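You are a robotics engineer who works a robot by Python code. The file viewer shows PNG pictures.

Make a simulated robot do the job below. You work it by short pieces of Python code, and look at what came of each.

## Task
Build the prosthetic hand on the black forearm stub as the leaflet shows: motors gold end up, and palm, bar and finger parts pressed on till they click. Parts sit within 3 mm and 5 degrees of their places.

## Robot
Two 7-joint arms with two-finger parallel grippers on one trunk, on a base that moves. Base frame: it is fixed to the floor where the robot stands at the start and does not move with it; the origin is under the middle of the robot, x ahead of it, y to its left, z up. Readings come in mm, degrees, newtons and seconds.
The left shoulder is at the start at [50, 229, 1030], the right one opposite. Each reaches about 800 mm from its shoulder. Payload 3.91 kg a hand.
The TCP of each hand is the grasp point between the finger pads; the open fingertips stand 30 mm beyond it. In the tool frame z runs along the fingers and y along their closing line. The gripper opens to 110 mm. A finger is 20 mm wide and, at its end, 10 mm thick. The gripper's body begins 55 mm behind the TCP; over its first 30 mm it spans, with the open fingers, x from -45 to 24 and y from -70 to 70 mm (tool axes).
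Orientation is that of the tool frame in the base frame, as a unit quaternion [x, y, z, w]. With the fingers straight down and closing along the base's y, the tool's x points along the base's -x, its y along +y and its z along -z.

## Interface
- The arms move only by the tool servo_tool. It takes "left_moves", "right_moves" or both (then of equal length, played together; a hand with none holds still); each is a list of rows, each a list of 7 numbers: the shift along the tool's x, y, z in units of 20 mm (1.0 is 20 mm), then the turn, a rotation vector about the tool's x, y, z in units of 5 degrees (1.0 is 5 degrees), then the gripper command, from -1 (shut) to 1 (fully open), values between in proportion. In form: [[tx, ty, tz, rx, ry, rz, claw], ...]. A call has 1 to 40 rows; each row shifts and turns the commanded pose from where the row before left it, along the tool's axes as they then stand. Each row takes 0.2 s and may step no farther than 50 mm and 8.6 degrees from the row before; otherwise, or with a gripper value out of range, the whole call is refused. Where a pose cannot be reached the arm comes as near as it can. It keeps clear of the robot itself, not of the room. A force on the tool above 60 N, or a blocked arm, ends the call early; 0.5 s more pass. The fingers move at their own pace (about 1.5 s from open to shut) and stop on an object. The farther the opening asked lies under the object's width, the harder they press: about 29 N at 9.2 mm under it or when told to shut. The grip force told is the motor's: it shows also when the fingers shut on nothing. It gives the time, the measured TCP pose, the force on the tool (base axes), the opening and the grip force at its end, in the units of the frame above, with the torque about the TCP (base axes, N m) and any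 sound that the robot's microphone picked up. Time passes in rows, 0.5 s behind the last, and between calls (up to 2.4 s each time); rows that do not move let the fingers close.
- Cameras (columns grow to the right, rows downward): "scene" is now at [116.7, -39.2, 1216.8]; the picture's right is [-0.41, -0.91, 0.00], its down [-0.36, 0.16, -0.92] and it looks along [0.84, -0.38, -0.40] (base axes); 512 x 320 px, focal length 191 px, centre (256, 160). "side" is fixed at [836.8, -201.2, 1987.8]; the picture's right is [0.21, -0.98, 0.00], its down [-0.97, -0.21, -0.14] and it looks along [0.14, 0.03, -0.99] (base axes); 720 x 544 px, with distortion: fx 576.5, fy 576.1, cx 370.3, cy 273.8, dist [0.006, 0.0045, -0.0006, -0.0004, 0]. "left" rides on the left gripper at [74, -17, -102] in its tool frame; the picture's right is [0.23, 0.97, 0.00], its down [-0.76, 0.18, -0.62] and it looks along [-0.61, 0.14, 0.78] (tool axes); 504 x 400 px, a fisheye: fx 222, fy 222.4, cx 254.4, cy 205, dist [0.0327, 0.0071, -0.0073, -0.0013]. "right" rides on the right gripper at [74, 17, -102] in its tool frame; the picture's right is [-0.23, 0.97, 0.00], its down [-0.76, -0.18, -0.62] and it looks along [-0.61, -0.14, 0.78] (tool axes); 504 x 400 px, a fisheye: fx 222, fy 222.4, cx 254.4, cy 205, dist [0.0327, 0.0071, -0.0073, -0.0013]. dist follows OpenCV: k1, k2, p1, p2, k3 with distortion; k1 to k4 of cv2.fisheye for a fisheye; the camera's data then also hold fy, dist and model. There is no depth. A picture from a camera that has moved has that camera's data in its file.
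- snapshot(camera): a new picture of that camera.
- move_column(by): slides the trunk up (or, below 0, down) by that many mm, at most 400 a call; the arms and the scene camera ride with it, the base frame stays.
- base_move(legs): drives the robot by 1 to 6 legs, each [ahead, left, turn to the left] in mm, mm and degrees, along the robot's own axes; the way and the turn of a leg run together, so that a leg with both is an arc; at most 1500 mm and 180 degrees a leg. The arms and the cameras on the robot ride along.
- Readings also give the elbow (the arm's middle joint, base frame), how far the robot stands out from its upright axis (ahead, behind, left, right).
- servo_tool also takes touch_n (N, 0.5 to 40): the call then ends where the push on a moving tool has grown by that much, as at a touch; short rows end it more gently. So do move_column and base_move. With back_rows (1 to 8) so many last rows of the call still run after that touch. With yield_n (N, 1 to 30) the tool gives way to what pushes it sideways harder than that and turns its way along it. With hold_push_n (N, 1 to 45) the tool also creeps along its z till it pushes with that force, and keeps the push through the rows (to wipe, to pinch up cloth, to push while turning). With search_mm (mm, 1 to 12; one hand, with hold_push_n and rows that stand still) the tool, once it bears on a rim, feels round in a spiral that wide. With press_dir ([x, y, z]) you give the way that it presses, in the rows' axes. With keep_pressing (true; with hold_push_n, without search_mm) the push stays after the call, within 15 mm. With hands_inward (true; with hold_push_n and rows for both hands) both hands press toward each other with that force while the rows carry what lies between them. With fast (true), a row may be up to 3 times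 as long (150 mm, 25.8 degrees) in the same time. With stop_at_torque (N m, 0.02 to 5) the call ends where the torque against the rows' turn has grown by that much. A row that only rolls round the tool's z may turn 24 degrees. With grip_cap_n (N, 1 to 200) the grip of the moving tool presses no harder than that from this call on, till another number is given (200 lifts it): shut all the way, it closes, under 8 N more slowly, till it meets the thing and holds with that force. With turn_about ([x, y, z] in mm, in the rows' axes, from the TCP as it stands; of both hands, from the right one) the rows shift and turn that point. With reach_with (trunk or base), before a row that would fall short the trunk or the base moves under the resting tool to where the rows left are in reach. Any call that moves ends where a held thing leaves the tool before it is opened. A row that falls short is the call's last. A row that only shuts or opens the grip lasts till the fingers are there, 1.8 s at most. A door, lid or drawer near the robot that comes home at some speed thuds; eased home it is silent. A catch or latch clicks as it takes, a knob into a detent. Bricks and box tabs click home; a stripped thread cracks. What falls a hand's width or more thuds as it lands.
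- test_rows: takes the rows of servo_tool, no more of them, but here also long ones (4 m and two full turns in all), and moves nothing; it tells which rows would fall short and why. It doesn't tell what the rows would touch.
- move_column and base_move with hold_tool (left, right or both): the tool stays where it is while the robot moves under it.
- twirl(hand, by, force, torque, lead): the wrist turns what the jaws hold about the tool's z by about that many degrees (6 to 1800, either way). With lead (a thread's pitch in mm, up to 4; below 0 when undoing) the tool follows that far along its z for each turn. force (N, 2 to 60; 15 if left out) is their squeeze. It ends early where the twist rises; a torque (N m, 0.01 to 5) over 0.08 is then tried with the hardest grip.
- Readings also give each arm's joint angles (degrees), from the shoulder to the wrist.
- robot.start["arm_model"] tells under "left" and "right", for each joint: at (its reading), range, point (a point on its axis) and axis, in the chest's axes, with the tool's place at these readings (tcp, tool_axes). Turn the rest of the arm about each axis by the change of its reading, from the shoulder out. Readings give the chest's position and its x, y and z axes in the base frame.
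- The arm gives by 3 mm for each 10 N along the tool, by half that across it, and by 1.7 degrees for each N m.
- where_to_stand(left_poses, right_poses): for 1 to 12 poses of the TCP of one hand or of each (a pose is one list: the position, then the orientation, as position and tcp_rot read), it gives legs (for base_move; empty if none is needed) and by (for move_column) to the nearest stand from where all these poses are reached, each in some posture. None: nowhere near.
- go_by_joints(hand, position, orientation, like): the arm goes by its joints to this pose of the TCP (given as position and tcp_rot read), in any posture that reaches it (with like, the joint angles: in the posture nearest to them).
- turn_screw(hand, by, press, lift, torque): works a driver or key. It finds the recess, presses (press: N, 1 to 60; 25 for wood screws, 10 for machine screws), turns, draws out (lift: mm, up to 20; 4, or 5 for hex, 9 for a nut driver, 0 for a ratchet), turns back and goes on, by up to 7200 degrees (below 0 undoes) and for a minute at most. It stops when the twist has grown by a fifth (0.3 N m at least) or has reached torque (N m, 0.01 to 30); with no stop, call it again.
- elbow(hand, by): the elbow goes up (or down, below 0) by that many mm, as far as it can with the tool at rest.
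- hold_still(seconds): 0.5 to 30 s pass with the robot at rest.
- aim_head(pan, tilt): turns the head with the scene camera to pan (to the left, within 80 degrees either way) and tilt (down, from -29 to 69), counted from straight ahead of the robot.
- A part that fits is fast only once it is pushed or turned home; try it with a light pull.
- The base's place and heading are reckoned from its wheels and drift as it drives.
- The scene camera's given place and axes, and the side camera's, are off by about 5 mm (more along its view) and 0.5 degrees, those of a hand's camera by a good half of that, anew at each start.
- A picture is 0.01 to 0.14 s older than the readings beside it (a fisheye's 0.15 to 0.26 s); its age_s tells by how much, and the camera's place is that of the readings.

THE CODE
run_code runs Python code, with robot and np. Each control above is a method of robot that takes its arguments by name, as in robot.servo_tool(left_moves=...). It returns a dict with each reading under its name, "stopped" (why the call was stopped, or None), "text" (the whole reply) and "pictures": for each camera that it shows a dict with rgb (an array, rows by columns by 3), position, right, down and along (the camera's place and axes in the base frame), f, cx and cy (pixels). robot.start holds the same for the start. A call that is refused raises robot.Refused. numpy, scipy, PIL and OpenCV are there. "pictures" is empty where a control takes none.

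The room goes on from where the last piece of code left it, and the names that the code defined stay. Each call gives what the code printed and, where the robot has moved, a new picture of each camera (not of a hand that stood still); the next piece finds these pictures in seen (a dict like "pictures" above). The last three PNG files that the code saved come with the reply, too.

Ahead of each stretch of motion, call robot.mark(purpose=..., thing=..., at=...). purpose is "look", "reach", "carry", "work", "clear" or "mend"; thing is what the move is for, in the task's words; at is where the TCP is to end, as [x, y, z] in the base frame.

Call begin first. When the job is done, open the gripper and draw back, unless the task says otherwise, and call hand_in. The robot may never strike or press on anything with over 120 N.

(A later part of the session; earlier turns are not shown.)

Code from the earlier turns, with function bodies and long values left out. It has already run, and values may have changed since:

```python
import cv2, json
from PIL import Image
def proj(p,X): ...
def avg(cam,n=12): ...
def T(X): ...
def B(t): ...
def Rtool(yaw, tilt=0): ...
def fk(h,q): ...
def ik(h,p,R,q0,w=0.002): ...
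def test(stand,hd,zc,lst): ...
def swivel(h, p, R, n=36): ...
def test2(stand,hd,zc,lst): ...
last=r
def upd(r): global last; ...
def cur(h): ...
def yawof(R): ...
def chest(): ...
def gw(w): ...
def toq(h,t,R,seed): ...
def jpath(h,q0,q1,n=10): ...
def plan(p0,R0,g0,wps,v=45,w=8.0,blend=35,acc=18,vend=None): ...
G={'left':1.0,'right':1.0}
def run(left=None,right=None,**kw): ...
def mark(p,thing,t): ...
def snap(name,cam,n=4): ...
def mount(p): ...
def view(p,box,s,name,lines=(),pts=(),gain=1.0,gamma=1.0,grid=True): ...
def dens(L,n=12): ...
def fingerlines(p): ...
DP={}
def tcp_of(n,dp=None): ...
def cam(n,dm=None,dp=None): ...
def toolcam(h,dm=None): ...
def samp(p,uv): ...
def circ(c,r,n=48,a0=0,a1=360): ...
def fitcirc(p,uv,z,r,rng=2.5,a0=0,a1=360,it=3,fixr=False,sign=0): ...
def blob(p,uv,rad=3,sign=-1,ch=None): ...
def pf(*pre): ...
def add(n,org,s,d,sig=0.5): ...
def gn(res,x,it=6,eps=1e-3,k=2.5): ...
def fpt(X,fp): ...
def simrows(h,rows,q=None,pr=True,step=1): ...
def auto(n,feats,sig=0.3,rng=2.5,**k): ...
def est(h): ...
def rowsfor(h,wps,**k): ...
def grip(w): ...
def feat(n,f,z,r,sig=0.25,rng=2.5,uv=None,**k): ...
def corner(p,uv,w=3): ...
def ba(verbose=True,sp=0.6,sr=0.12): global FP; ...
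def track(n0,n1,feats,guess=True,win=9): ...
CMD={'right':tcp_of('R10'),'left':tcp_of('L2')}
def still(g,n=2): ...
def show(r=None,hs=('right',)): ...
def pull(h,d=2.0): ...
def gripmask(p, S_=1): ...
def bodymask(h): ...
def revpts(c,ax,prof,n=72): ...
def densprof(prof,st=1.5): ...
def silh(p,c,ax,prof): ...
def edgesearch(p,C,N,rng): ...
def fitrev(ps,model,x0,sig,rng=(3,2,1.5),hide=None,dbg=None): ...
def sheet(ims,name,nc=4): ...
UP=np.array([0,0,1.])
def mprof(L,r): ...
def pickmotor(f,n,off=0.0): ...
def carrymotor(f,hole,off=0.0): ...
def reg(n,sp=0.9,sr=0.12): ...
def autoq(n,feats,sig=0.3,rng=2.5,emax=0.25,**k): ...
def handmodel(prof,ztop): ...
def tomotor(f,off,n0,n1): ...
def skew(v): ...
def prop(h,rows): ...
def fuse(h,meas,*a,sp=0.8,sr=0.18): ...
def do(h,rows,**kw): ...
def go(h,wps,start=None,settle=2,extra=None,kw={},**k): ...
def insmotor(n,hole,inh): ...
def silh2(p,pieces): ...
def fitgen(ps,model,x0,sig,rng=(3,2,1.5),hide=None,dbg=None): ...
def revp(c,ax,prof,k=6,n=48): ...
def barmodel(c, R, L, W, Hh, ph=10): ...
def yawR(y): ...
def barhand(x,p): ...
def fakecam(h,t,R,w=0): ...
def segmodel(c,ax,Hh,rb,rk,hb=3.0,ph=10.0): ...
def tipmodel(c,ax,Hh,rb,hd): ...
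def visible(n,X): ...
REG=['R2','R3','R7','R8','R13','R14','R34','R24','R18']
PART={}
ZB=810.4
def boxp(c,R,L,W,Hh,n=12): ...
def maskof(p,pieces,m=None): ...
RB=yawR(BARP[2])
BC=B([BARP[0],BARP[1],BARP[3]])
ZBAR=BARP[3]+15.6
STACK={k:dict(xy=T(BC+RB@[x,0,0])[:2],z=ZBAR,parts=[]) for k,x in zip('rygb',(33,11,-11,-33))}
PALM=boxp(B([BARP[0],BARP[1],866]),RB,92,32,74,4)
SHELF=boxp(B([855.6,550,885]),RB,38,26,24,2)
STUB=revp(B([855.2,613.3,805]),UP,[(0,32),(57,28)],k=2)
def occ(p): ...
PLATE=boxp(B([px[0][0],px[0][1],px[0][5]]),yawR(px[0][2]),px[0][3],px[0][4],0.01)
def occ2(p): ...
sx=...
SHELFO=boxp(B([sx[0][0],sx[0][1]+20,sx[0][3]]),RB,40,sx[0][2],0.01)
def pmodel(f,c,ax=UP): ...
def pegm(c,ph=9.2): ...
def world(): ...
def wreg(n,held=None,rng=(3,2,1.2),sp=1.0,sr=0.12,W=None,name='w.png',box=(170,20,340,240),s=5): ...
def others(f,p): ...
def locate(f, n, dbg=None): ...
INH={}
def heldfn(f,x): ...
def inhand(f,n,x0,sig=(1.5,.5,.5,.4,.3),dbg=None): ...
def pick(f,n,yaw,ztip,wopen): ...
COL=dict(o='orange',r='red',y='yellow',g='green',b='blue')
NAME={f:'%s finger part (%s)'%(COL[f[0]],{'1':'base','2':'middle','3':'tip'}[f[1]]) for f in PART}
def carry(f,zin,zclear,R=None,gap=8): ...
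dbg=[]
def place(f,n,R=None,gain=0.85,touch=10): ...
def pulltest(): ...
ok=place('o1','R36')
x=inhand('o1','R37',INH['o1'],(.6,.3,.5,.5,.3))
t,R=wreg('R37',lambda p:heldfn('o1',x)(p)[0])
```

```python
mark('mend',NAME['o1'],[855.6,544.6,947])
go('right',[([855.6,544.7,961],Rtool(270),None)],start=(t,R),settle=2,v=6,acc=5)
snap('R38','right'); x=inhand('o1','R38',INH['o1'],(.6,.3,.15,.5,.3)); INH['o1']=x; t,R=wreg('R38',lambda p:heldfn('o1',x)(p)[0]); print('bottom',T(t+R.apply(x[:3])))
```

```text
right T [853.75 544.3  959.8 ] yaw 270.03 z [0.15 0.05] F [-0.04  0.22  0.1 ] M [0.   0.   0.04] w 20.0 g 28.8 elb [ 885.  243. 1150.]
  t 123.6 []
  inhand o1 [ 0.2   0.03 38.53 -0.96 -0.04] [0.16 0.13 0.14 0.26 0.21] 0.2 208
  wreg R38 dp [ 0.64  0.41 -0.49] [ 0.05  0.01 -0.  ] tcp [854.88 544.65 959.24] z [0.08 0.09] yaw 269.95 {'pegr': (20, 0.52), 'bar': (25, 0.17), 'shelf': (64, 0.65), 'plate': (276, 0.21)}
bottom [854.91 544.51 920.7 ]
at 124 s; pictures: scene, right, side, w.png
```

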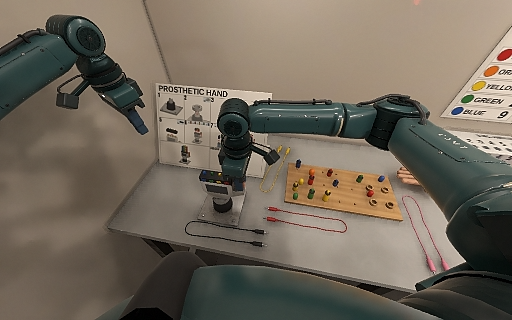

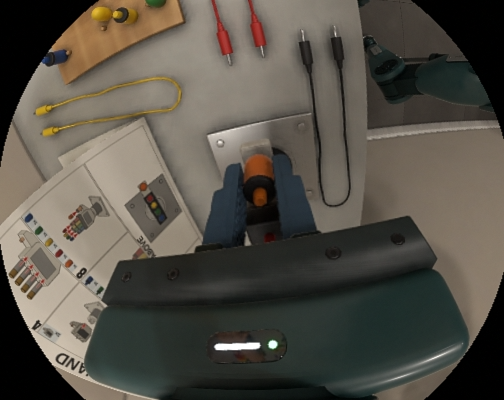

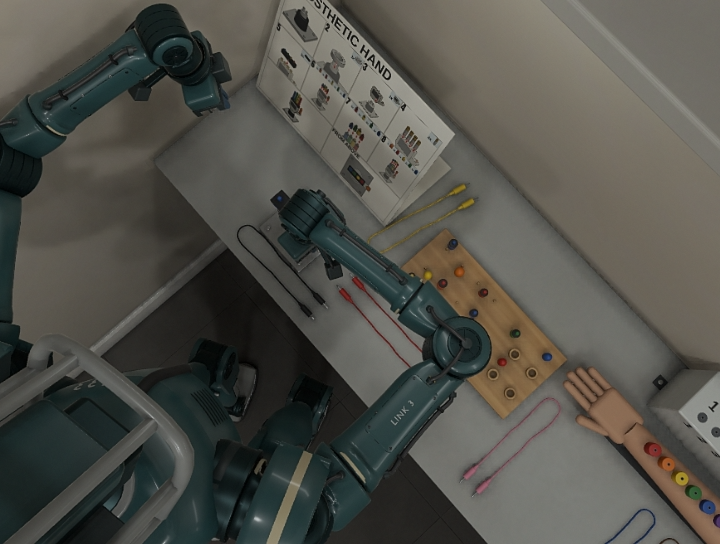

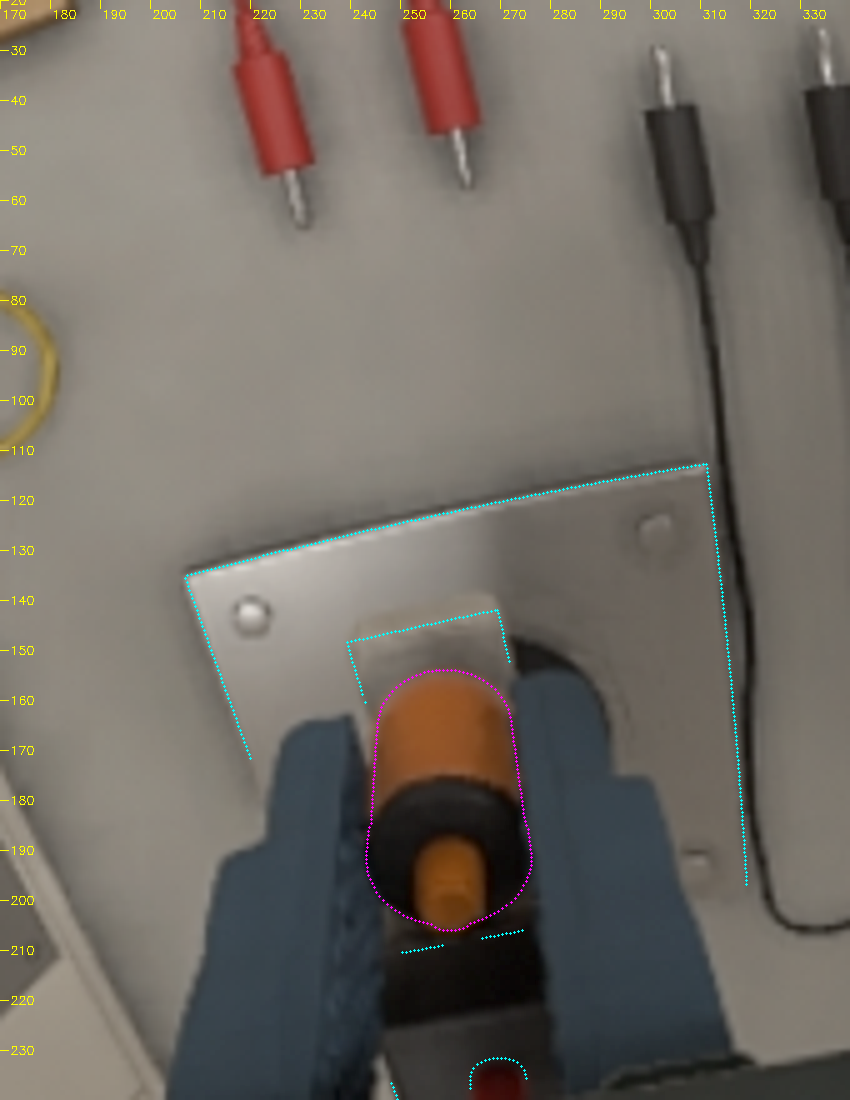

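```python
mark('work',NAME['o1'],[855.3,544.6,947])
r=go('right',[([855.1,544.7,936],Rtool(270),None)],start=(t,R),settle=0,v=3.2,acc=3,kw=dict(touch_n=18))
r=upd(robot.hold_still(seconds=0.5)); show()
snap('R39','right'); x=inhand('o1','R39',INH['o1'],(.6,.3,.5,.5,.3)); t,R=wreg('R39',lambda p:heldfn('o1',x)(p)[0],name=None); print('bottom',T(t+R.apply(x[:3])))
```

```text
right T [856.08 544.15 946.7 ] yaw 269.77 z [ 0.1  -0.05] F [ 1.31 -0.78  1.7 ] M [ 0.01 -0.09 -0.04] w 20.0 g 28.9 elb [ 884.  244. 1144.]
  t 126.0 ['heard: snap', "stopped in row 9 (right hand): the force on the tool changed by as much as was asked; the commanded pose now lies on the row's line, as far along as the tool got"]
right T [856.08 544.15 946.7 ] yaw 269.77 z [0.15 0.05] F [ 3.78 -0.1  -0.2 ] M [-0.02 -0.05 -0.03] w 20.0 g 28.7 elb [ 884.  244. 1144.]
  t 126.5 []
  inhand o1 [-0.08  0.09 38.43 -0.48 -0.1 ] [0.22 0.14 0.35 0.28 0.22] 0.2 207
  wreg R39 dp [0.49 0.37 0.25] [ 0.   -0.01 -0.  ] tcp [855.88 544.36 947.13] z [0.16 0.04] yaw 269.85 {'bar': (35, 0.1), 'shelf': (30, 0.55), 'plate': (287, 0.16)}
bottom [855.89 544.47 908.69]
at 126 s; pictures: scene, right, side
```

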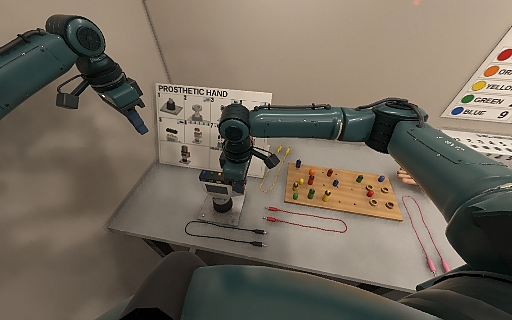

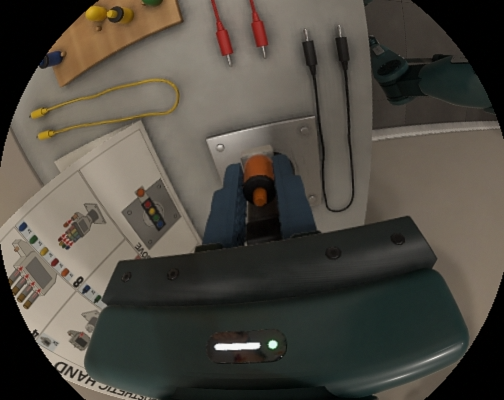

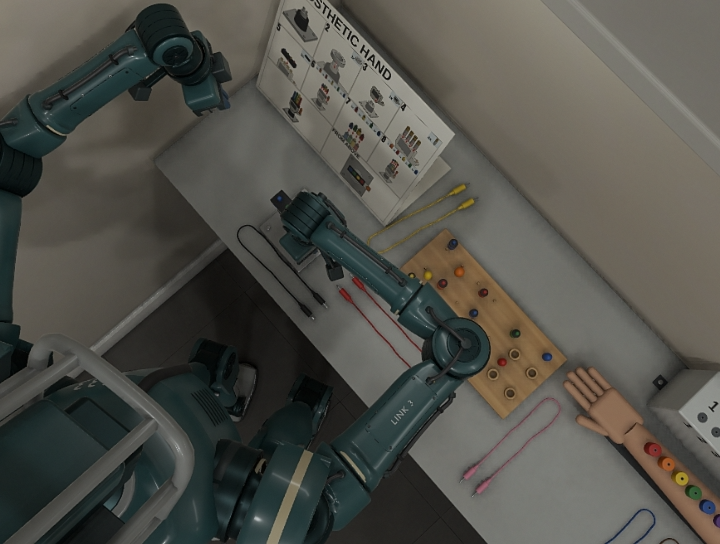

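```python
def pulltest(target=2.5):
    g=G['right']; z0=T(cur('right')[0])[2]; F=np.array(last['right_contact_force']); d=float(np.clip((target+F[2]*0.5)/1.9,0.5,2.2))
    mv=np.array([np.clip(0.13*F[0],-.7,.7),np.clip(0.13*F[1],-.7,.7),d]); row=list(map(float,CMD['right'][1].inv().apply(mv)/20))+[0,0,0,g]
    r=do('right',[row]+still(g,3)); z1=T(cur('right')[0])[2]; print('  pull %.1f mm: moved %.1f, force %.1f'%(d,z1-z0,last['right_contact_force'][2]))
    return 'pop' not in r['text'] and z1-z0<0.8 and last['right_contact_force'][2]<-1.0
print(pulltest())
```

```text
right T [856.08 544.15 946.7 ] yaw 269.77 z [0. 0.] F [ 0.77 -0.55 -0.1 ] M [ 0.02 -0.05 -0.02] w 20.0 g 28.8 elb [ 884.  244. 1144.]
  t 127.3 []
  pull 1.3 mm: moved 0.0, force -0.1
False
at 127 s; pictures: scene, side
```

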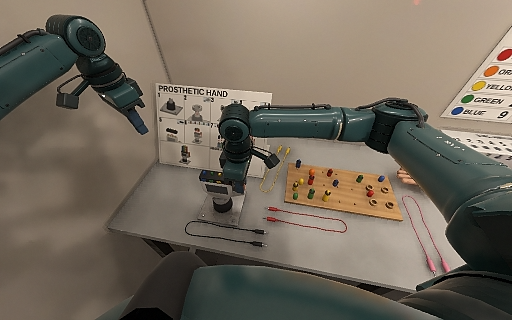

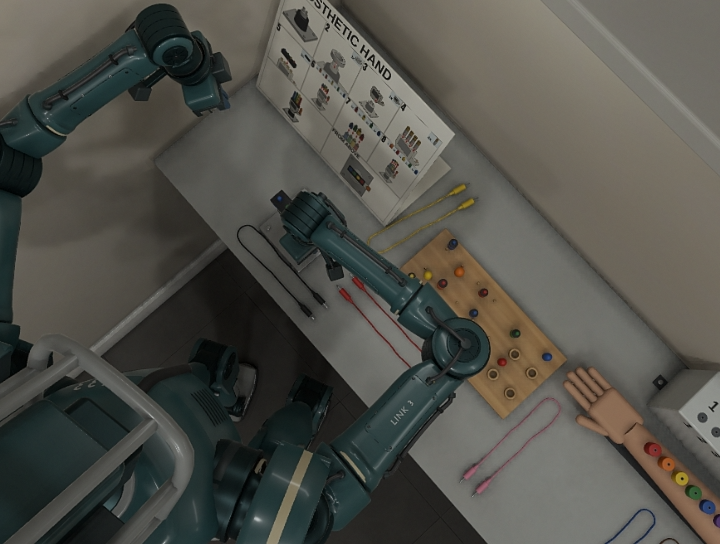

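```python
g=G['right']; r=do('right',[[0,0,-1.1/20,0,0,0,g]]+still(g,3))
```

```text
right T [856.16 544.2  946.7 ] yaw 269.77 z [0. 0.] F [-0.44 -0.07 -6.  ] M [-0.   -0.05 -0.07] w 20.0 g 29.2 elb [ 884.  244. 1144.]
  t 128.2 []
at 128 s; pictures: scene, side
```

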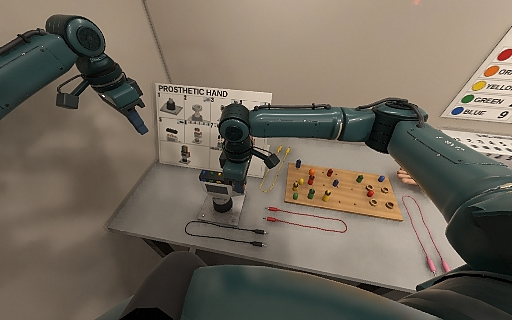

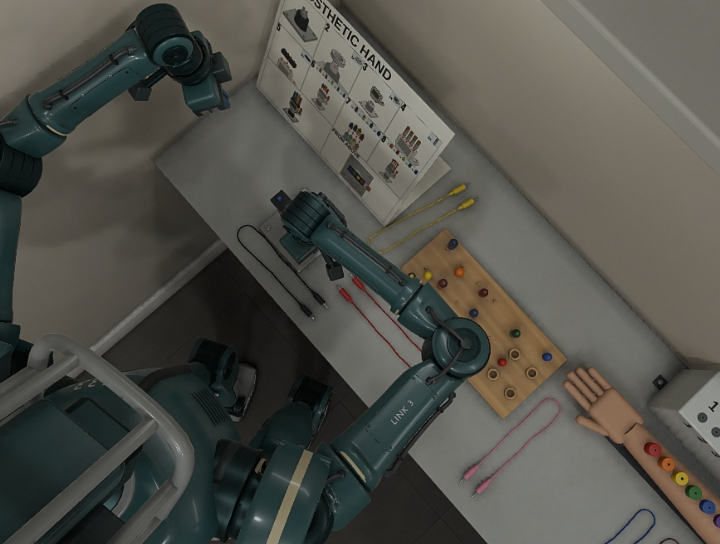

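```python
def release(f,n=None,w=None,down=0.0):
    p=T(CMD['right'][0]); mark('clear',NAME[f],[p[0],p[1],p[2]+45]); w=w or 2*PART[f]['rb']+11
    rows=([[0,0,down/20,0,0,0,G['right']]] if down else [])+grip(w)
    r=do('right',rows)
    if n: snap(n,'right')
    return r
def record(f,c):
    s=STACK[f[0]]; s['parts'].append((f,B(c))); s['xy']=np.array(c[:2]); s['z']=c[2]+PART[f]['H']
def tohover(f,yaw,zup,wopen,zh=None):
    p=T(CMD['right'][0]); xy=PART[f]['xy']; mark('reach',NAME[f],[*xy,850]); zh=zh or ZB+PART[f]['H']+PART[f].get('ph',0)+30+12; R0=CMD['right'][1]
    wps=[([p[0],p[1],zup],None,None),([p[0]+10,min(p[1]-50,490),zup],Rtool(270+0.2*(yaw-270)),wopen),([*xy,max(zh+30,925)],Rtool(yaw),wopen),([*xy,zh],None,None)]
    return go('right',wps,blend=25)
r=release('o1','R40',down=1.3)
if 'pop' not in r['text']:
    record('o1',[855.8,544.5,908.7])
    tohover('b1',270,1000,32); snap('R41','right'); snap('L18','left')
    dbg=[]; fuse('right',locate('b1','R41',dbg)); sheet(dbg,'a.png'); wreg('R40')
```

```text
right T [856.41 544.38 947.1 ] yaw 269.77 z [0.05 0.1 ] F [-0.57 -0.41  0.4 ] M [ 0.    0.01 -0.02] w 29.8 g 0.1 elb [ 884.  244. 1144.]
  t 128.9 []
right T [1064.24  377.26  892.1 ] yaw 269.92 z [-0.05  0.15] F [-0.3 -0.1 -0.5] M [-0.01  0.01 -0.02] w 32.3 g 0.0 elb [ 875.  154. 1147.]
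  t 131.8 []
  locate b1 [1064.08  378.18  810.81] [0.08 0.25 0.49] 0.19 226
  meas-cmd [ 0.37 -0.56  0.27] [ 0.17  0.07 -0.1 ]
  wreg R40 dp [0.3  0.33 0.43] [ 0.03 -0.01 -0.02] tcp [856.17 544.45 947.49] z [0.12 0.11] yaw 269.78 {'bar': (72, 0.4), 'o1': (326, 0.3), 'shelf': (54, 0.65), 'plate': (236, 0.19)}
at 132 s; pictures: scene, right, side, a.png, w.png
```

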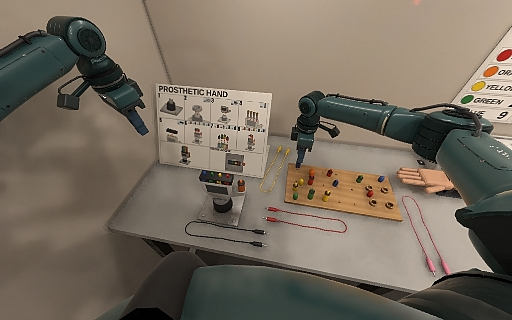

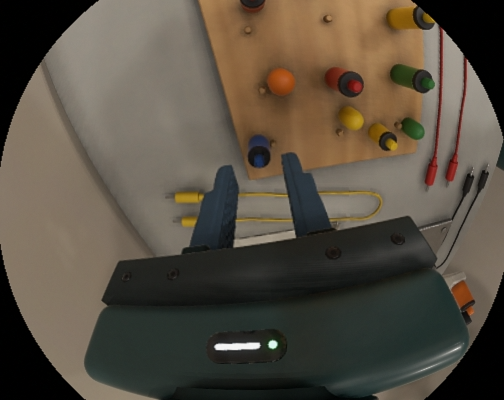

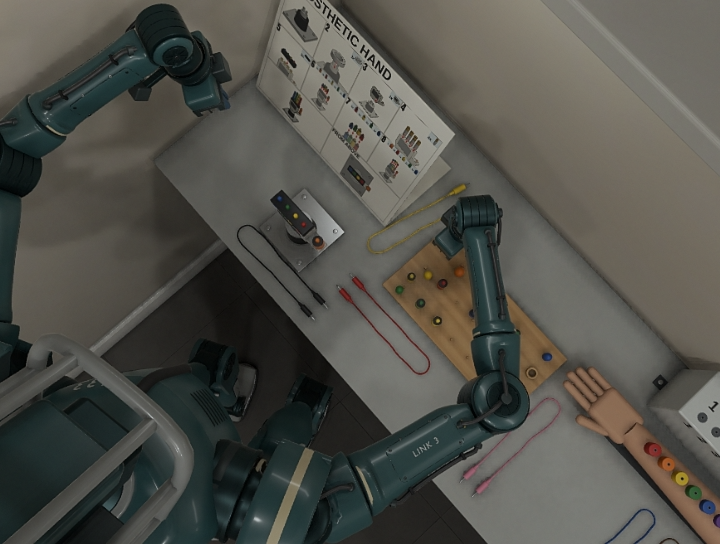

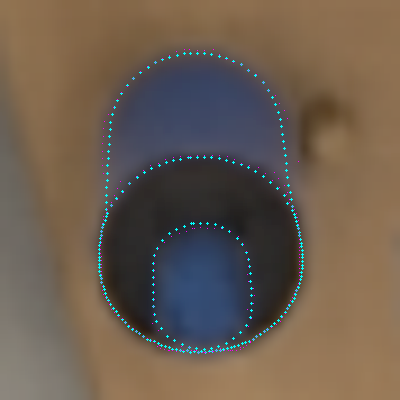

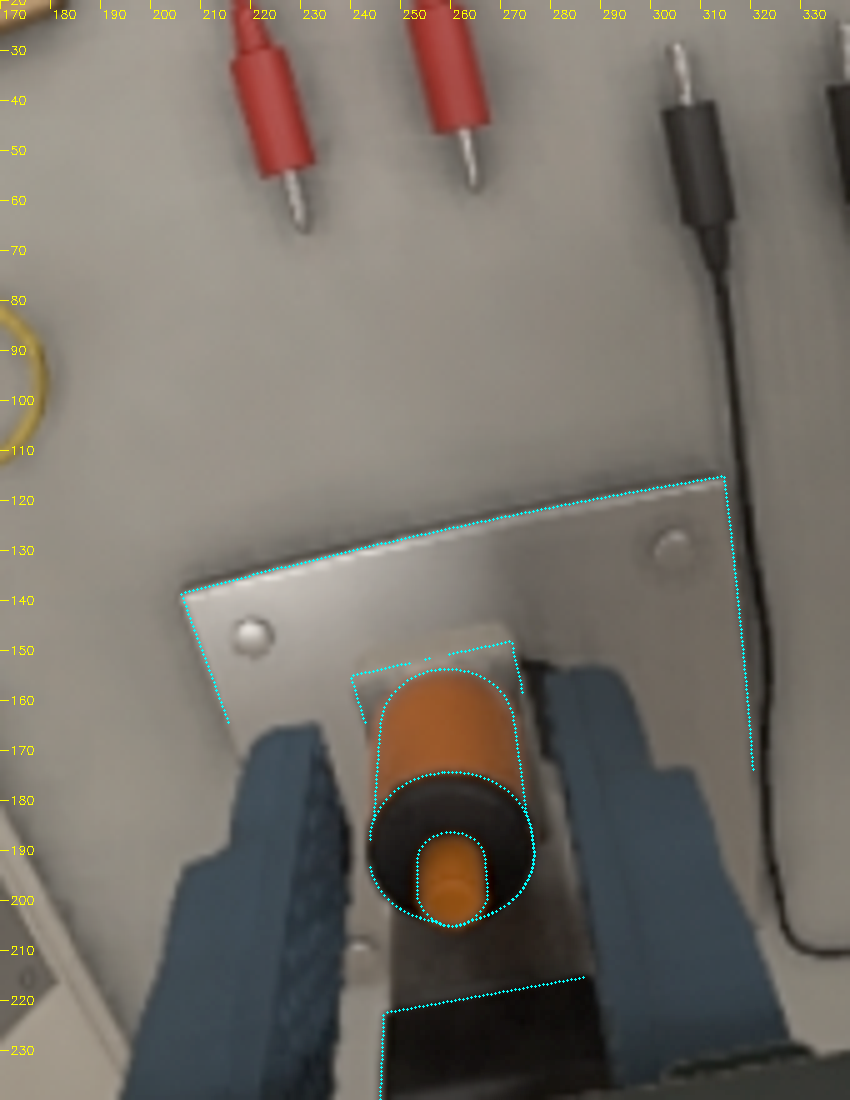

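```python
NP=[41]
def nn(h='R'): NP[0]+=1; return h+str(NP[0])
def grab(f,n,yaw,ztip,wopen=30,zclear=975,R=None):
    global nh
    pick(f,n,yaw,ztip,wopen); m=nn(); snap(m,'right'); fuse('right',tcp_of(m)); dbg=[]
    w=last['right_width']
    x=inhand(f,m,[0,0,0.5*(T(tcp_of(m)[0])[2]-ZB)+0.5*(ztip+30),0,0],dbg=dbg); INH[f]=x
    if abs(w-2*PART[f]['rb'])>2 or abs(x[0])>2.5 or abs(x[3])>2: sheet(dbg,'a.png'); print('CHECK'); return None
    PART[f]['gone']=True
    carry(f,x[2],zclear,R); nh=nn(); snap(nh,'right')
    x=inhand(f,nh,x,(.6,.3,.15,.5,.3),dbg=dbg); INH[f]=x; sheet(dbg,'a.png')
    t,Rn=wreg(nh,lambda p:heldfn(f,x)(p)[0]); fuse('right',(t,Rn))
    print('bottom',T(t+Rn.apply(x[:3])),'target',STACK[f[0]]['xy'],STACK[f[0]]['z']); return nh
grab('b1','R41',270,9.2)
```

```text
right T [1064.13  377.92  849.1 ] yaw 269.92 z [-0.05  0.15] F [0.41 0.79 0.7 ] M [ 0.   -0.04  0.  ] w 17.3 g 28.6 elb [ 871.  163. 1127.]
  t 134.2 []
  meas-cmd [-0.53 -0.42  0.08] [ 0.15  0.1  -0.07]
  inhand b1 [-0.1  -0.01 39.03  0.01  0.09] [0.24 0.13 0.39 0.27 0.22] 0.2 180
right T [ 854.34  646.86 1011.4 ] yaw 269.92 z [-0.05  0.15] F [ 0.21 -0.96  0.1 ] M [ 0.04 -0.01 -0.03] w 17.3 g 28.9 elb [ 870.  346. 1184.]
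  t 137.5 []
  inhand b1 [ 0.17 -0.08 39.01 -0.43  0.14] [0.18 0.14 0.15 0.31 0.24] 0.3 177
  wreg R43 dp [ 0.32  0.36 -0.27] [-0.02  0.06 -0.04] tcp [ 853.94  646.93 1011.18] z [-0.04  0.15] yaw 269.90 {'pegr': (44, 0.31), 'pegy': (45, 0.3), 'pegg': (45, 0.21), 'pegb': (12, 0.46), 'bar': (304, 0.21), 'o1': (245, 0.21), 'shelf': (56, 0.4), 'plate': (348, 0.31)}
  meas-cmd [-1.02  0.39 -0.76] [ 0.15  0.04 -0.1 ]
bottom [853.99 646.87 972.17] target [854.96 646.54] 955.7099825677053
at 138 s; pictures: scene, right, side, a.png, w.png
```

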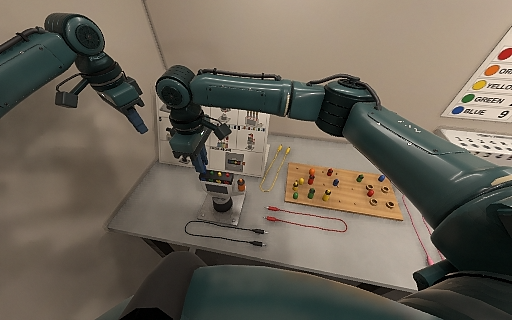

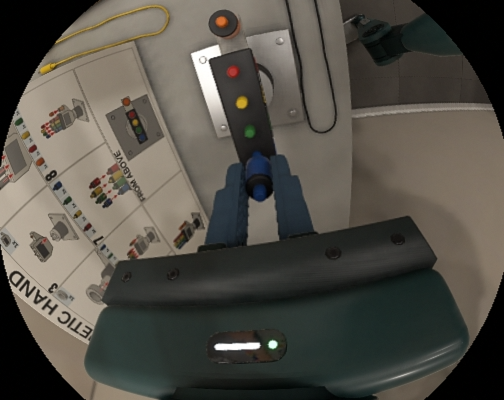

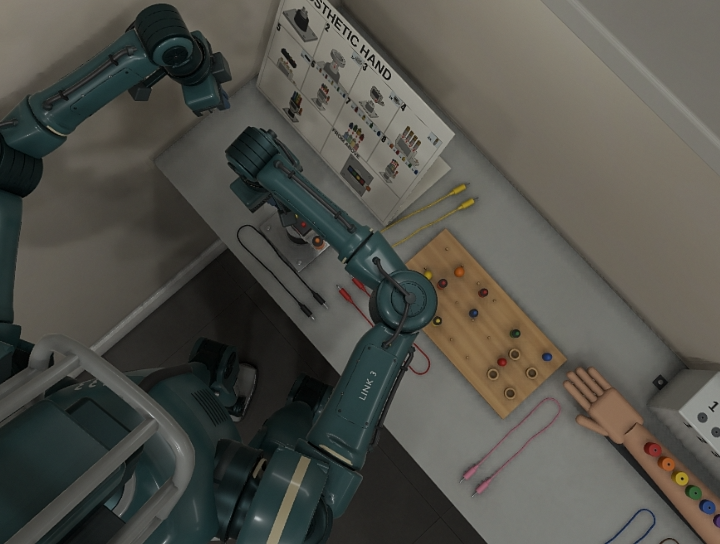

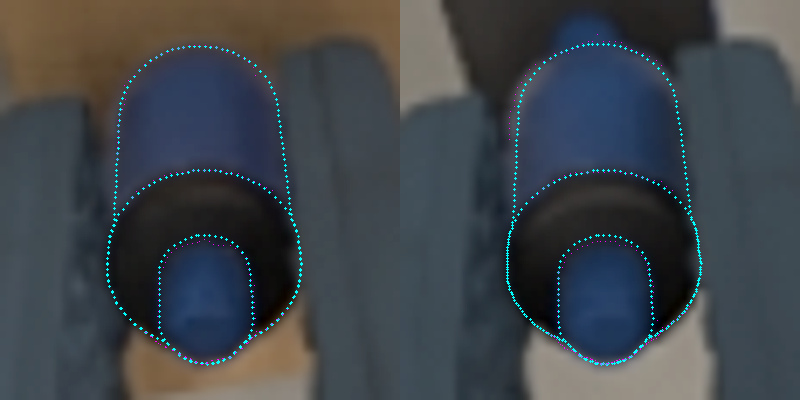

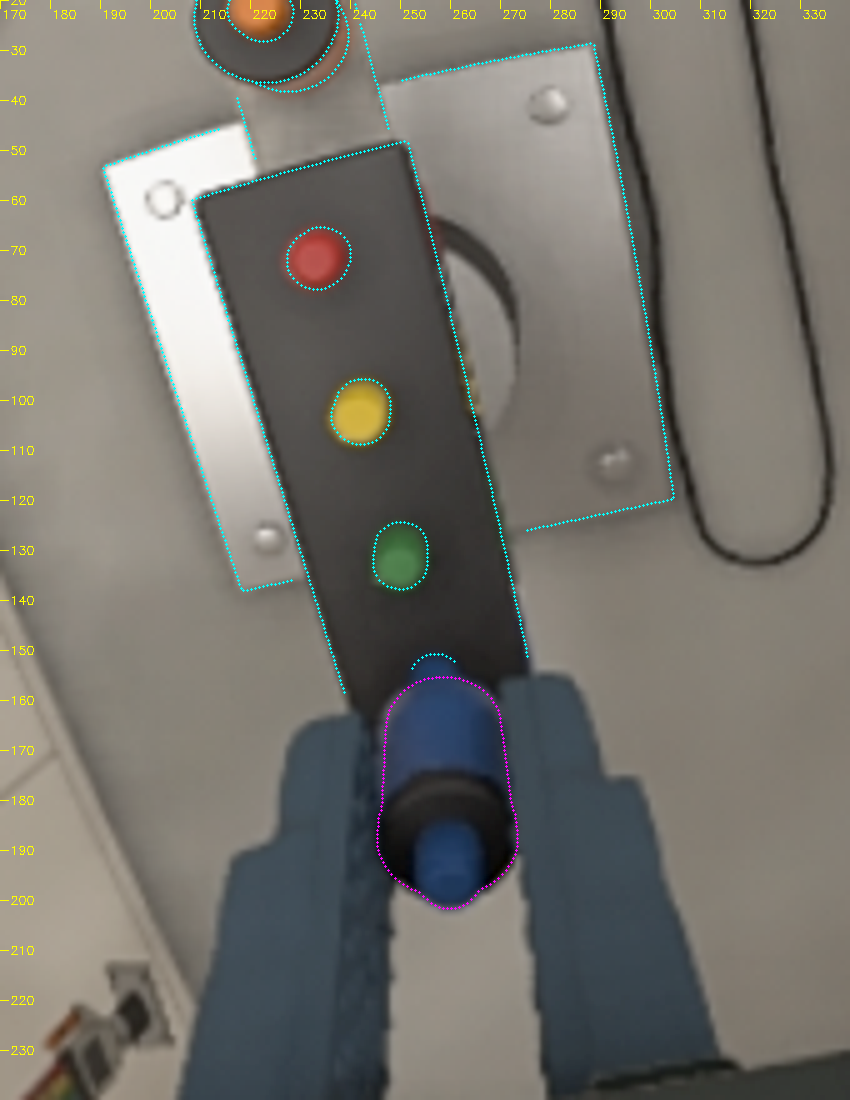

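```python
def pulltest():
    g=G['right']; z0=T(cur('right')[0])[2]; F=np.array(last['right_contact_force'])
    lat=np.array([np.clip(0.1*F[0],-.5,.5),np.clip(0.1*F[1],-.5,.5),0]); up_=np.array([0,0,0.4])
    rows=[list(map(float,CMD['right'][1].inv().apply(up_)/20))+[0,0,0,g]]*10
    r=do('right',rows,touch_n=float(2.5+max(0,F[2]))); z1=T(cur('right')[0])[2]; print('  pull: moved %.1f'%(z1-z0))
    return 'pop' not in r['text'] and z1-z0<0.8 and bool(r['stopped'])
def seated(f):
    m=nn(); snap(m,'right'); x=inhand(f,m,INH[f],(.6,.3,.5,.5,.3)); t,R=wreg(m,lambda p:heldfn(f,x)(p)[0]); b=T(t+R.apply(x[:3])); print('bottom',b,'peg',STACK[f[0]]['xy'],STACK[f[0]]['z']); return b
ok=place('b1',nh,gain=0.75,touch=14); print(ok)
if ok: print(pulltest())
b=seated('b1')
```

```text
bottom [853.99 646.87 972.17] peg [854.96 646.54] 955.7099825677053 -> tcp [854.65 646.76 994.72]
right T [854.99 645.97 994.6 ] yaw 270.13 z [0.05 0.1 ] F [-1.85 -2.21 13.1 ] M [-0.13  0.1   0.02] w 17.3 g 28.6 elb [ 867.  345. 1173.]
  t 139.5 ['heard: snap']
  seat z expected 994.7 got 994.6
True
right T [854.99 645.97 994.6 ] yaw 270.13 z [-0.05  0.15] F [-1.54 -2.98  6.8 ] M [-0.09  0.09 -0.02] w 17.3 g 28.6 elb [ 867.  345. 1173.]
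  t 141.7 []
  pull: moved 0.0
False
  inhand b1 [ 0.31 -0.09 38.89 -0.6   0.26] [0.23 0.14 0.38 0.31 0.23] 0.2 177
  wreg R44 dp [ 0.04 -0.05  0.15] [-0.02  0.05 -0.04] tcp [855.13 646.22 994.19] z [-0.18  0.17] yaw 270.00 {'pegr': (50, 0.28), 'pegy': (51, 0.32), 'pegg': (50, 0.29), 'bar': (310, 0.3), 'o1': (271, 0.21), 'shelf': (58, 0.35), 'plate': (361, 0.19)}
bottom [855.1  646.03 955.3 ] peg [854.96 646.54] 955.7099825677053
at 142 s; pictures: scene, right, side, w.png
```

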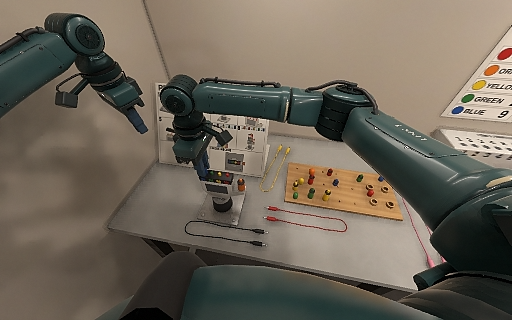

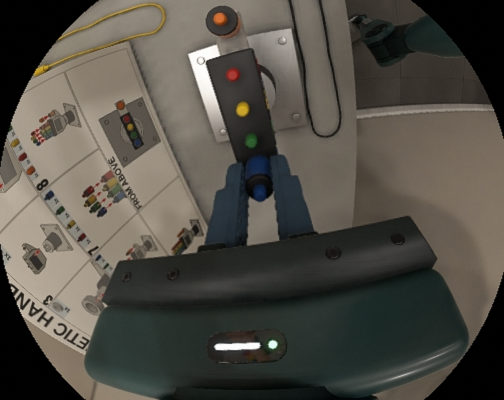

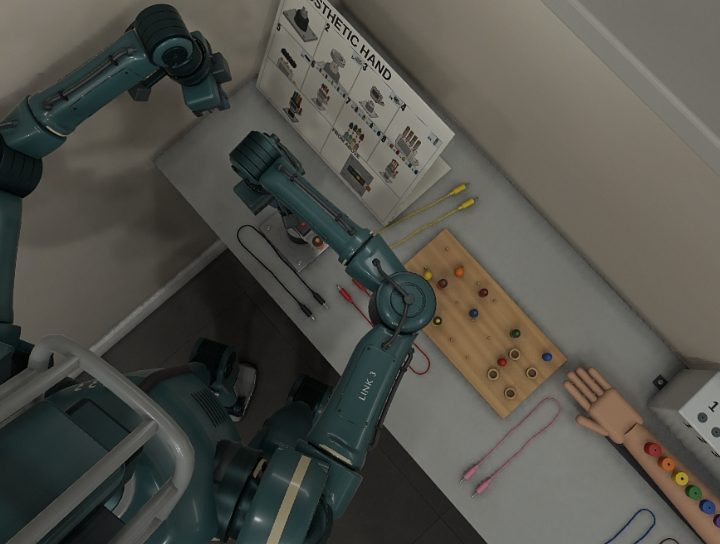

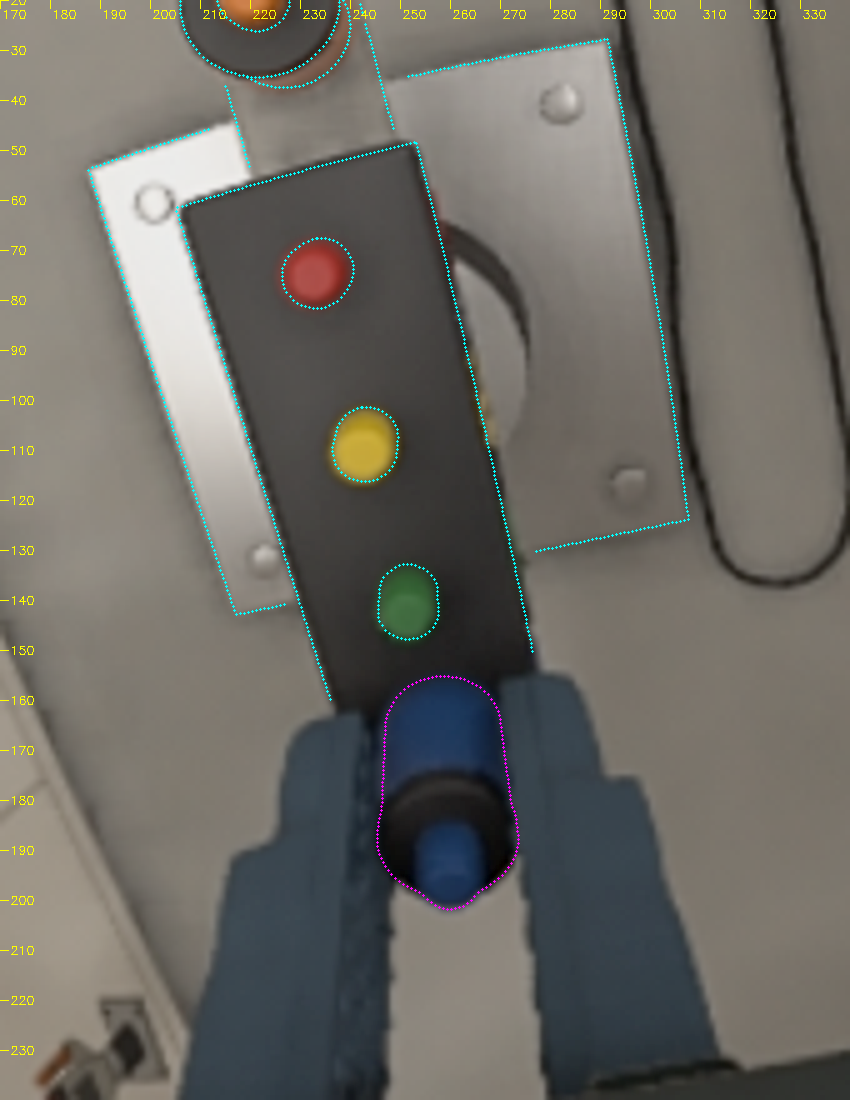

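```python
g=G['right']; print(T(CMD['right'][0]))
r=do('right',[[0,0,-1.4/20,0,0,0,g]]*2+still(g,2))
print(pulltest())
```

```text
[855.41 646.46 992.2 ]
right T [855.07 646.03 994.7 ] yaw 269.92 z [-0.2  0.1] F [-2.78 -1.28  0.  ] M [-0.03  0.1  -0.01] w 17.3 g 29.5 elb [ 867.  345. 1173.]
  t 142.6 []
right T [854.99 645.97 994.7 ] yaw 269.92 z [-0.1   0.31] F [-1.54 -1.12 -0.1 ] M [-0.02  0.02  0.01] w 17.3 g 28.9 elb [ 869.  346. 1173.]
  t 144.0 ["stopped in row 5 (right hand): the force on the tool changed by as much as was asked; the commanded pose now lies on the row's line, as far along as the tool got"]
  pull: moved 0.0
True
at 144 s; pictures: scene, side
```

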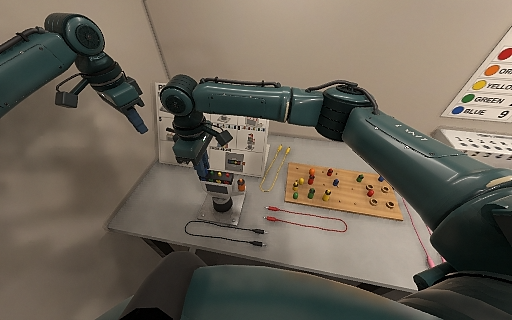

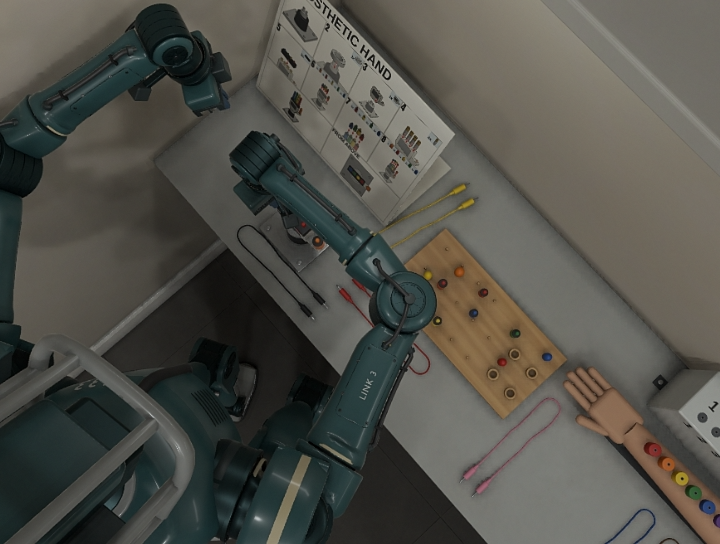

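```python
def toph(k):
    s=STACK[k]; return s['z']+(9.2 if not s['parts'] or s['parts'][-1][0][1]!='3' else 0)
def right_of(k): return 'orygb'[:'orygb'.index(k)+1]
def tohover(f,yaw,wopen,prev):
    p=T(CMD['right'][0]); xy=PART[f]['xy']; mark('reach',NAME[f],[*xy,850]); zh=ZB+PART[f]['H']+PART[f].get('ph',0)+30+12
    zup=max(toph(k) for k in right_of(prev[0]))+30+8
    wps=[([p[0],p[1],zup],None,None),([p[0],min(p[1]-50,495),zup],Rtool(270+0.1*(yaw-270)),wopen),([*xy,max(zh+30,930)],Rtool(yaw),wopen),([*xy,zh],None,None)]
    return go('right',wps,blend=25)
def nxt(prev,b,f,yaw,wopen=32):
    global nh
    m=nn(); r=release(prev,m)
    if 'pop' in r['text']: print('POP'); return
    s=STACK[prev[0]]; record(prev,[*(0.5*(s['xy']+b[:2])),0.5*(s['z']+b[2])])
    tohover(f,yaw,wopen,prev); nh=nn(); snap(nh,'right'); snap(nn('L'),'left')
    dbg=[]; fuse('right',locate(f,nh,dbg)); sheet(dbg,'a.png')
def place(f,n,R=None,gain=0.75,touch=13):
    s=STACK[f[0]]; x=INH[f]; t,Rn=tcp_of(n); R=R or Rtool(270); b=T(t+Rn.apply(x[:3])); tg=np.array([*s['xy'],s['z']])-T(R.apply(x[:3])); t0=T(t)
    tg[:2]=t0[:2]+gain*(tg[:2]-t0[:2]); print('  bottom',b,'peg',s['xy'],s['z'],'-> tcp',tg)
    mark('work',NAME[f],tg)
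    r=go('right',[([tg[0],tg[1],min(t0[2]-2,tg[2]+13)],R,None),([tg[0],tg[1],tg[2]-13],None,None)],start=(t,Rn),settle=0,v=3.2,acc=3,blend=1.5,kw=dict(touch_n=touch))
    print('  seat z expected %.1f got %.1f'%(tg[2],T(cur('right')[0])[2])); return 'snap' in r['text'] and 'pop' not in r['text'] and bool(r['stopped'])
nxt('b1',b,'g1',270)
```

```text
right T [856.06 646.88 994.6 ] yaw 269.92 z [-0.1   0.31] F [ 0.29 -0.4   0.6 ] M [-0.01  0.01  0.01] w 27.4 g 0.1 elb [ 869.  346. 1173.]
  t 144.6 []
right T [932.29 332.74 897.4 ] yaw 270.03 z [-0.05  0.15] F [-0.04  0.22  0.2 ] M [ 0.02  0.   -0.01] w 31.5 g 0.1 elb [ 831.   56. 1158.]
  t 147.7 []
  locate g1 [931.91 332.91 811.39] [0.08 0.26 0.5 ] 0.3 241
  meas-cmd [ 0.96 -0.55 -1.23] [0.16 0.05 0.01]
at 148 s; pictures: scene, right, side, a.png
```

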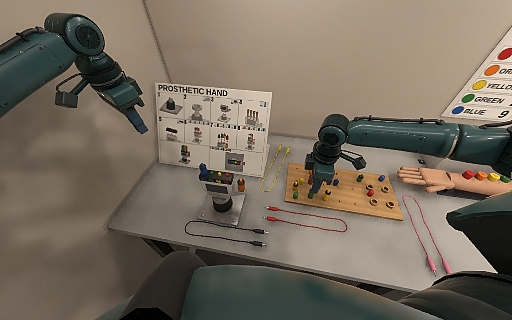

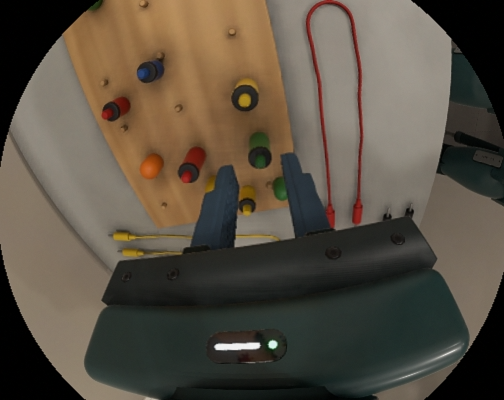

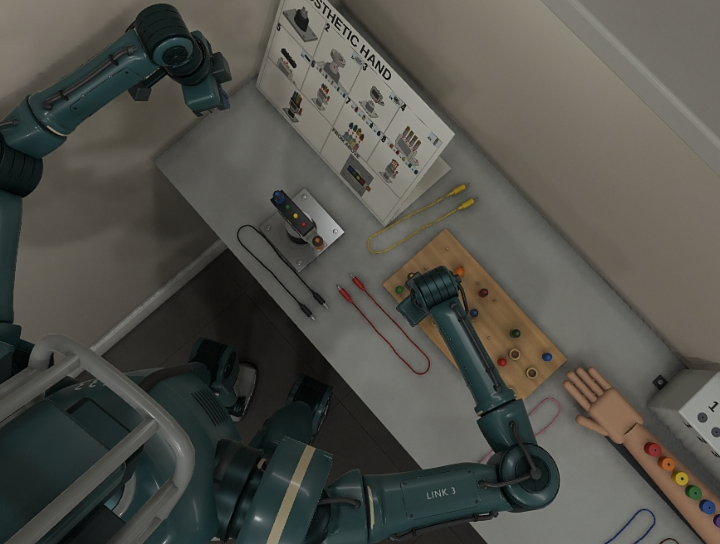

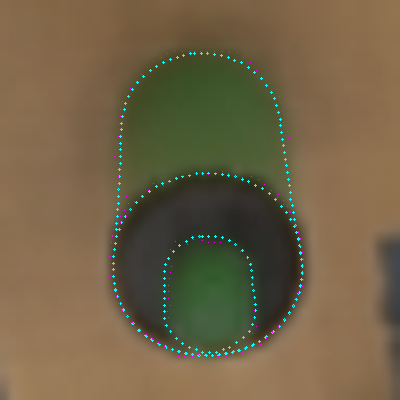

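```python
def bworld(n,fs):
    p=cam(n); fs=sorted(fs,key=lambda f:np.linalg.norm(B([*PART[f]['xy'],830])-p['position']))
    return [(f,pmodel(f,B([*PART[f]['xy'],ZB])),None) for f in fs if np.hypot(*(proj(p,B([*PART[f]['xy'],825]))[0]-[254,205]))<245]
def refit(f,ns):
    d=PART[f]; ns=[n for n in ns if visible(n,B([[*d['xy'],ZB+5],[*d['xy'],ZB+d['H']-3]]))]; dbg=[]
    if f[1]=='3':
        x,sd,q,k=fitgen([cam(n) for n in ns],lambda x,p:tipmodel(B([x[0],x[1],ZB]),UP,*x[2:]),[*d['xy'],d['H'],d['rb'],d['hd']],[1.5,1.5,2,.5,1],dbg=dbg,hide=lambda p:others(f,p)); d.update(xy=x[:2],H=x[2],rb=x[3],hd=x[4])
    else:
        x,sd,q,k=fitgen([cam(n) for n in ns],lambda x,p:segmodel(B([x[0],x[1],ZB]),UP,*x[2:]),[*d['xy'],d['H'],d['rb'],d['rk'],3.3,9],[1.5,1.5,2,.5,.5,.3,.3],dbg=dbg,hide=lambda p:others(f,p)); d.update(xy=x[:2],H=x[2],rb=x[3],rk=x[4],hb=x[5],ph=x[6])
    print(f,ns,x,q); return dbg[-1]
left_=[f for f in PART if not PART[f].get('gone')]
for it in range(2):
    wreg('R41',W=bworld('R41',left_+['b1']),name=None); wreg(nh,W=bworld(nh,left_),name='w.png',box=(90,50,330,240),s=5)
    ims=[refit(f,REG+['R41',nh]) for f in left_ if it==0 or f in('g1','g3','y2','y3')]
    if it==0: sheet([cv2.resize(i,(300,300),interpolation=cv2.INTER_AREA) for i in ims],'a.png',4)
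dbg=[]; locate('g1',nh,dbg)
```

```text
wreg R41 dp [ 0.15 -0.69 -0.76] [ 0.03 -0.07 -0.05] tcp [1064.61  376.92  890.96] z [-0.   0.2] yaw 269.84 {'o3': (94, 0.19), 'r2': (60, 0.58), 'r1': (260, 0.3), 'b1': (229, 0.2), 'y3': (83, 0.29), 'y1': (110, 0.58), 'g1': (227, 0.83), 'y2': (203, 0.22), 'g3': (71, 0.53)}
  wreg R46 dp [-0.13 -0.74 -0.66] [ 0.07  0.02 -0.07] tcp [932.75 331.62 896.81] z [-0.06  0.23] yaw 269.95 {'y1': (249, 0.2), 'g1': (222, 0.71), 'b2': (209, 0.11), 'r1': (234, 0.11), 'r2': (205, 0.11), 'g3': (42, 0.59), 'y3': (14, 0.15), 'y2': (147, 0.21), 'o3': (84, 0.19)}
r1 ['R2', 'R7', 'R8', 'R41', 'R46'] [991.52 331.54  36.78   8.4    8.72   3.49   8.88] 0.2
y1 ['R7', 'R8', 'R34', 'R46'] [931.15 283.83  42.15   8.23   8.67   3.49   8.93] 0.2
g1 ['R7', 'R8', 'R41', 'R46'] [931.85 331.94  37.39   8.48   8.73   3.38   9.05] 0.2
r2 ['R2', 'R3', 'R7', 'R8', 'R34', 'R46'] [1042.58  262.56   23.79    7.98    8.06    3.31    8.78] 0.2
y2 ['R2', 'R7', 'R41', 'R46'] [955.01 383.99  26.71   7.66   7.93   3.36   8.68] 0.19
g2 ['R2', 'R3', 'R13', 'R14', 'R34'] [1033.23  159.79   24.98    7.93    8.19    3.42    8.86] 0.3
b2 ['R2', 'R7', 'R8', 'R13', 'R34', 'R46'] [1000.06  245.47   19.7     7.8     8.13    3.33    9.07] 0.2
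o3 ['R2', 'R7', 'R8', 'R41', 'R46'] [1036.49  326.52   25.8     9.32    9.16] 0.19
y3 ['R2', 'R7', 'R8', 'R41'] [983.63 364.35  26.45   7.63   8.67] 0.2
g3 ['R41', 'R46'] [920.01 381.38  25.09   7.71   8.18] 0.18
r3 ['R2', 'R13', 'R14', 'R34'] [975.45 135.98  23.78   7.78   7.14] 0.19
b3 ['R2', 'R3', 'R13', 'R14', 'R34', 'R24', 'R18'] [1049.77   82.68   25.43    7.5     6.96] 0.21
  wreg R41 dp [ 0.19 -0.68 -0.65] [-0.01 -0.06  0.01] tcp [1064.64  376.93  891.07] z [-0.01  0.15] yaw 269.91 {'o3': (95, 0.31), 'r2': (58, 0.59), 'r1': (262, 0.19), 'b1': (229, 0.21), 'y3': (83, 0.19), 'y1': (123, 0.59), 'g1': (265, 0.11), 'y2': (204, 0.11), 'g3': (77, 0.21)}
  wreg R46 dp [-0.14 -0.76 -0.55] [ 0.04  0.04 -0.05] tcp [932.73 331.61 896.93] z [-0.08  0.2 ] yaw 269.96 {'y1': (250, 0.2), 'g1': (244, 0.2), 'b2': (210, 0.11), 'r1': (232, 0.11), 'r2': (204, 0.11), 'g3': (43, 0.2), 'y3': (14, 0.2), 'y2': (145, 0.19), 'o3': (85, 0.1)}
g1 ['R7', 'R8', 'R41', 'R46'] [931.8  331.85  37.46   8.47   8.73   3.4    9.01] 0.2
y2 ['R2', 'R7', 'R41', 'R46'] [954.99 383.91  26.78   7.66   7.94   3.36   8.68] 0.19
y3 ['R2', 'R7', 'R8', 'R41'] [983.6  364.3   26.51   7.63   8.79] 0.2
g3 ['R41', 'R46'] [919.96 381.25  25.29   7.69   8.29] 0.19
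  locate g1 [931.87 332.57 810.96] [0.08 0.24 0.48] 0.22 243
at 148 s; pictures: a.png, w.png
```

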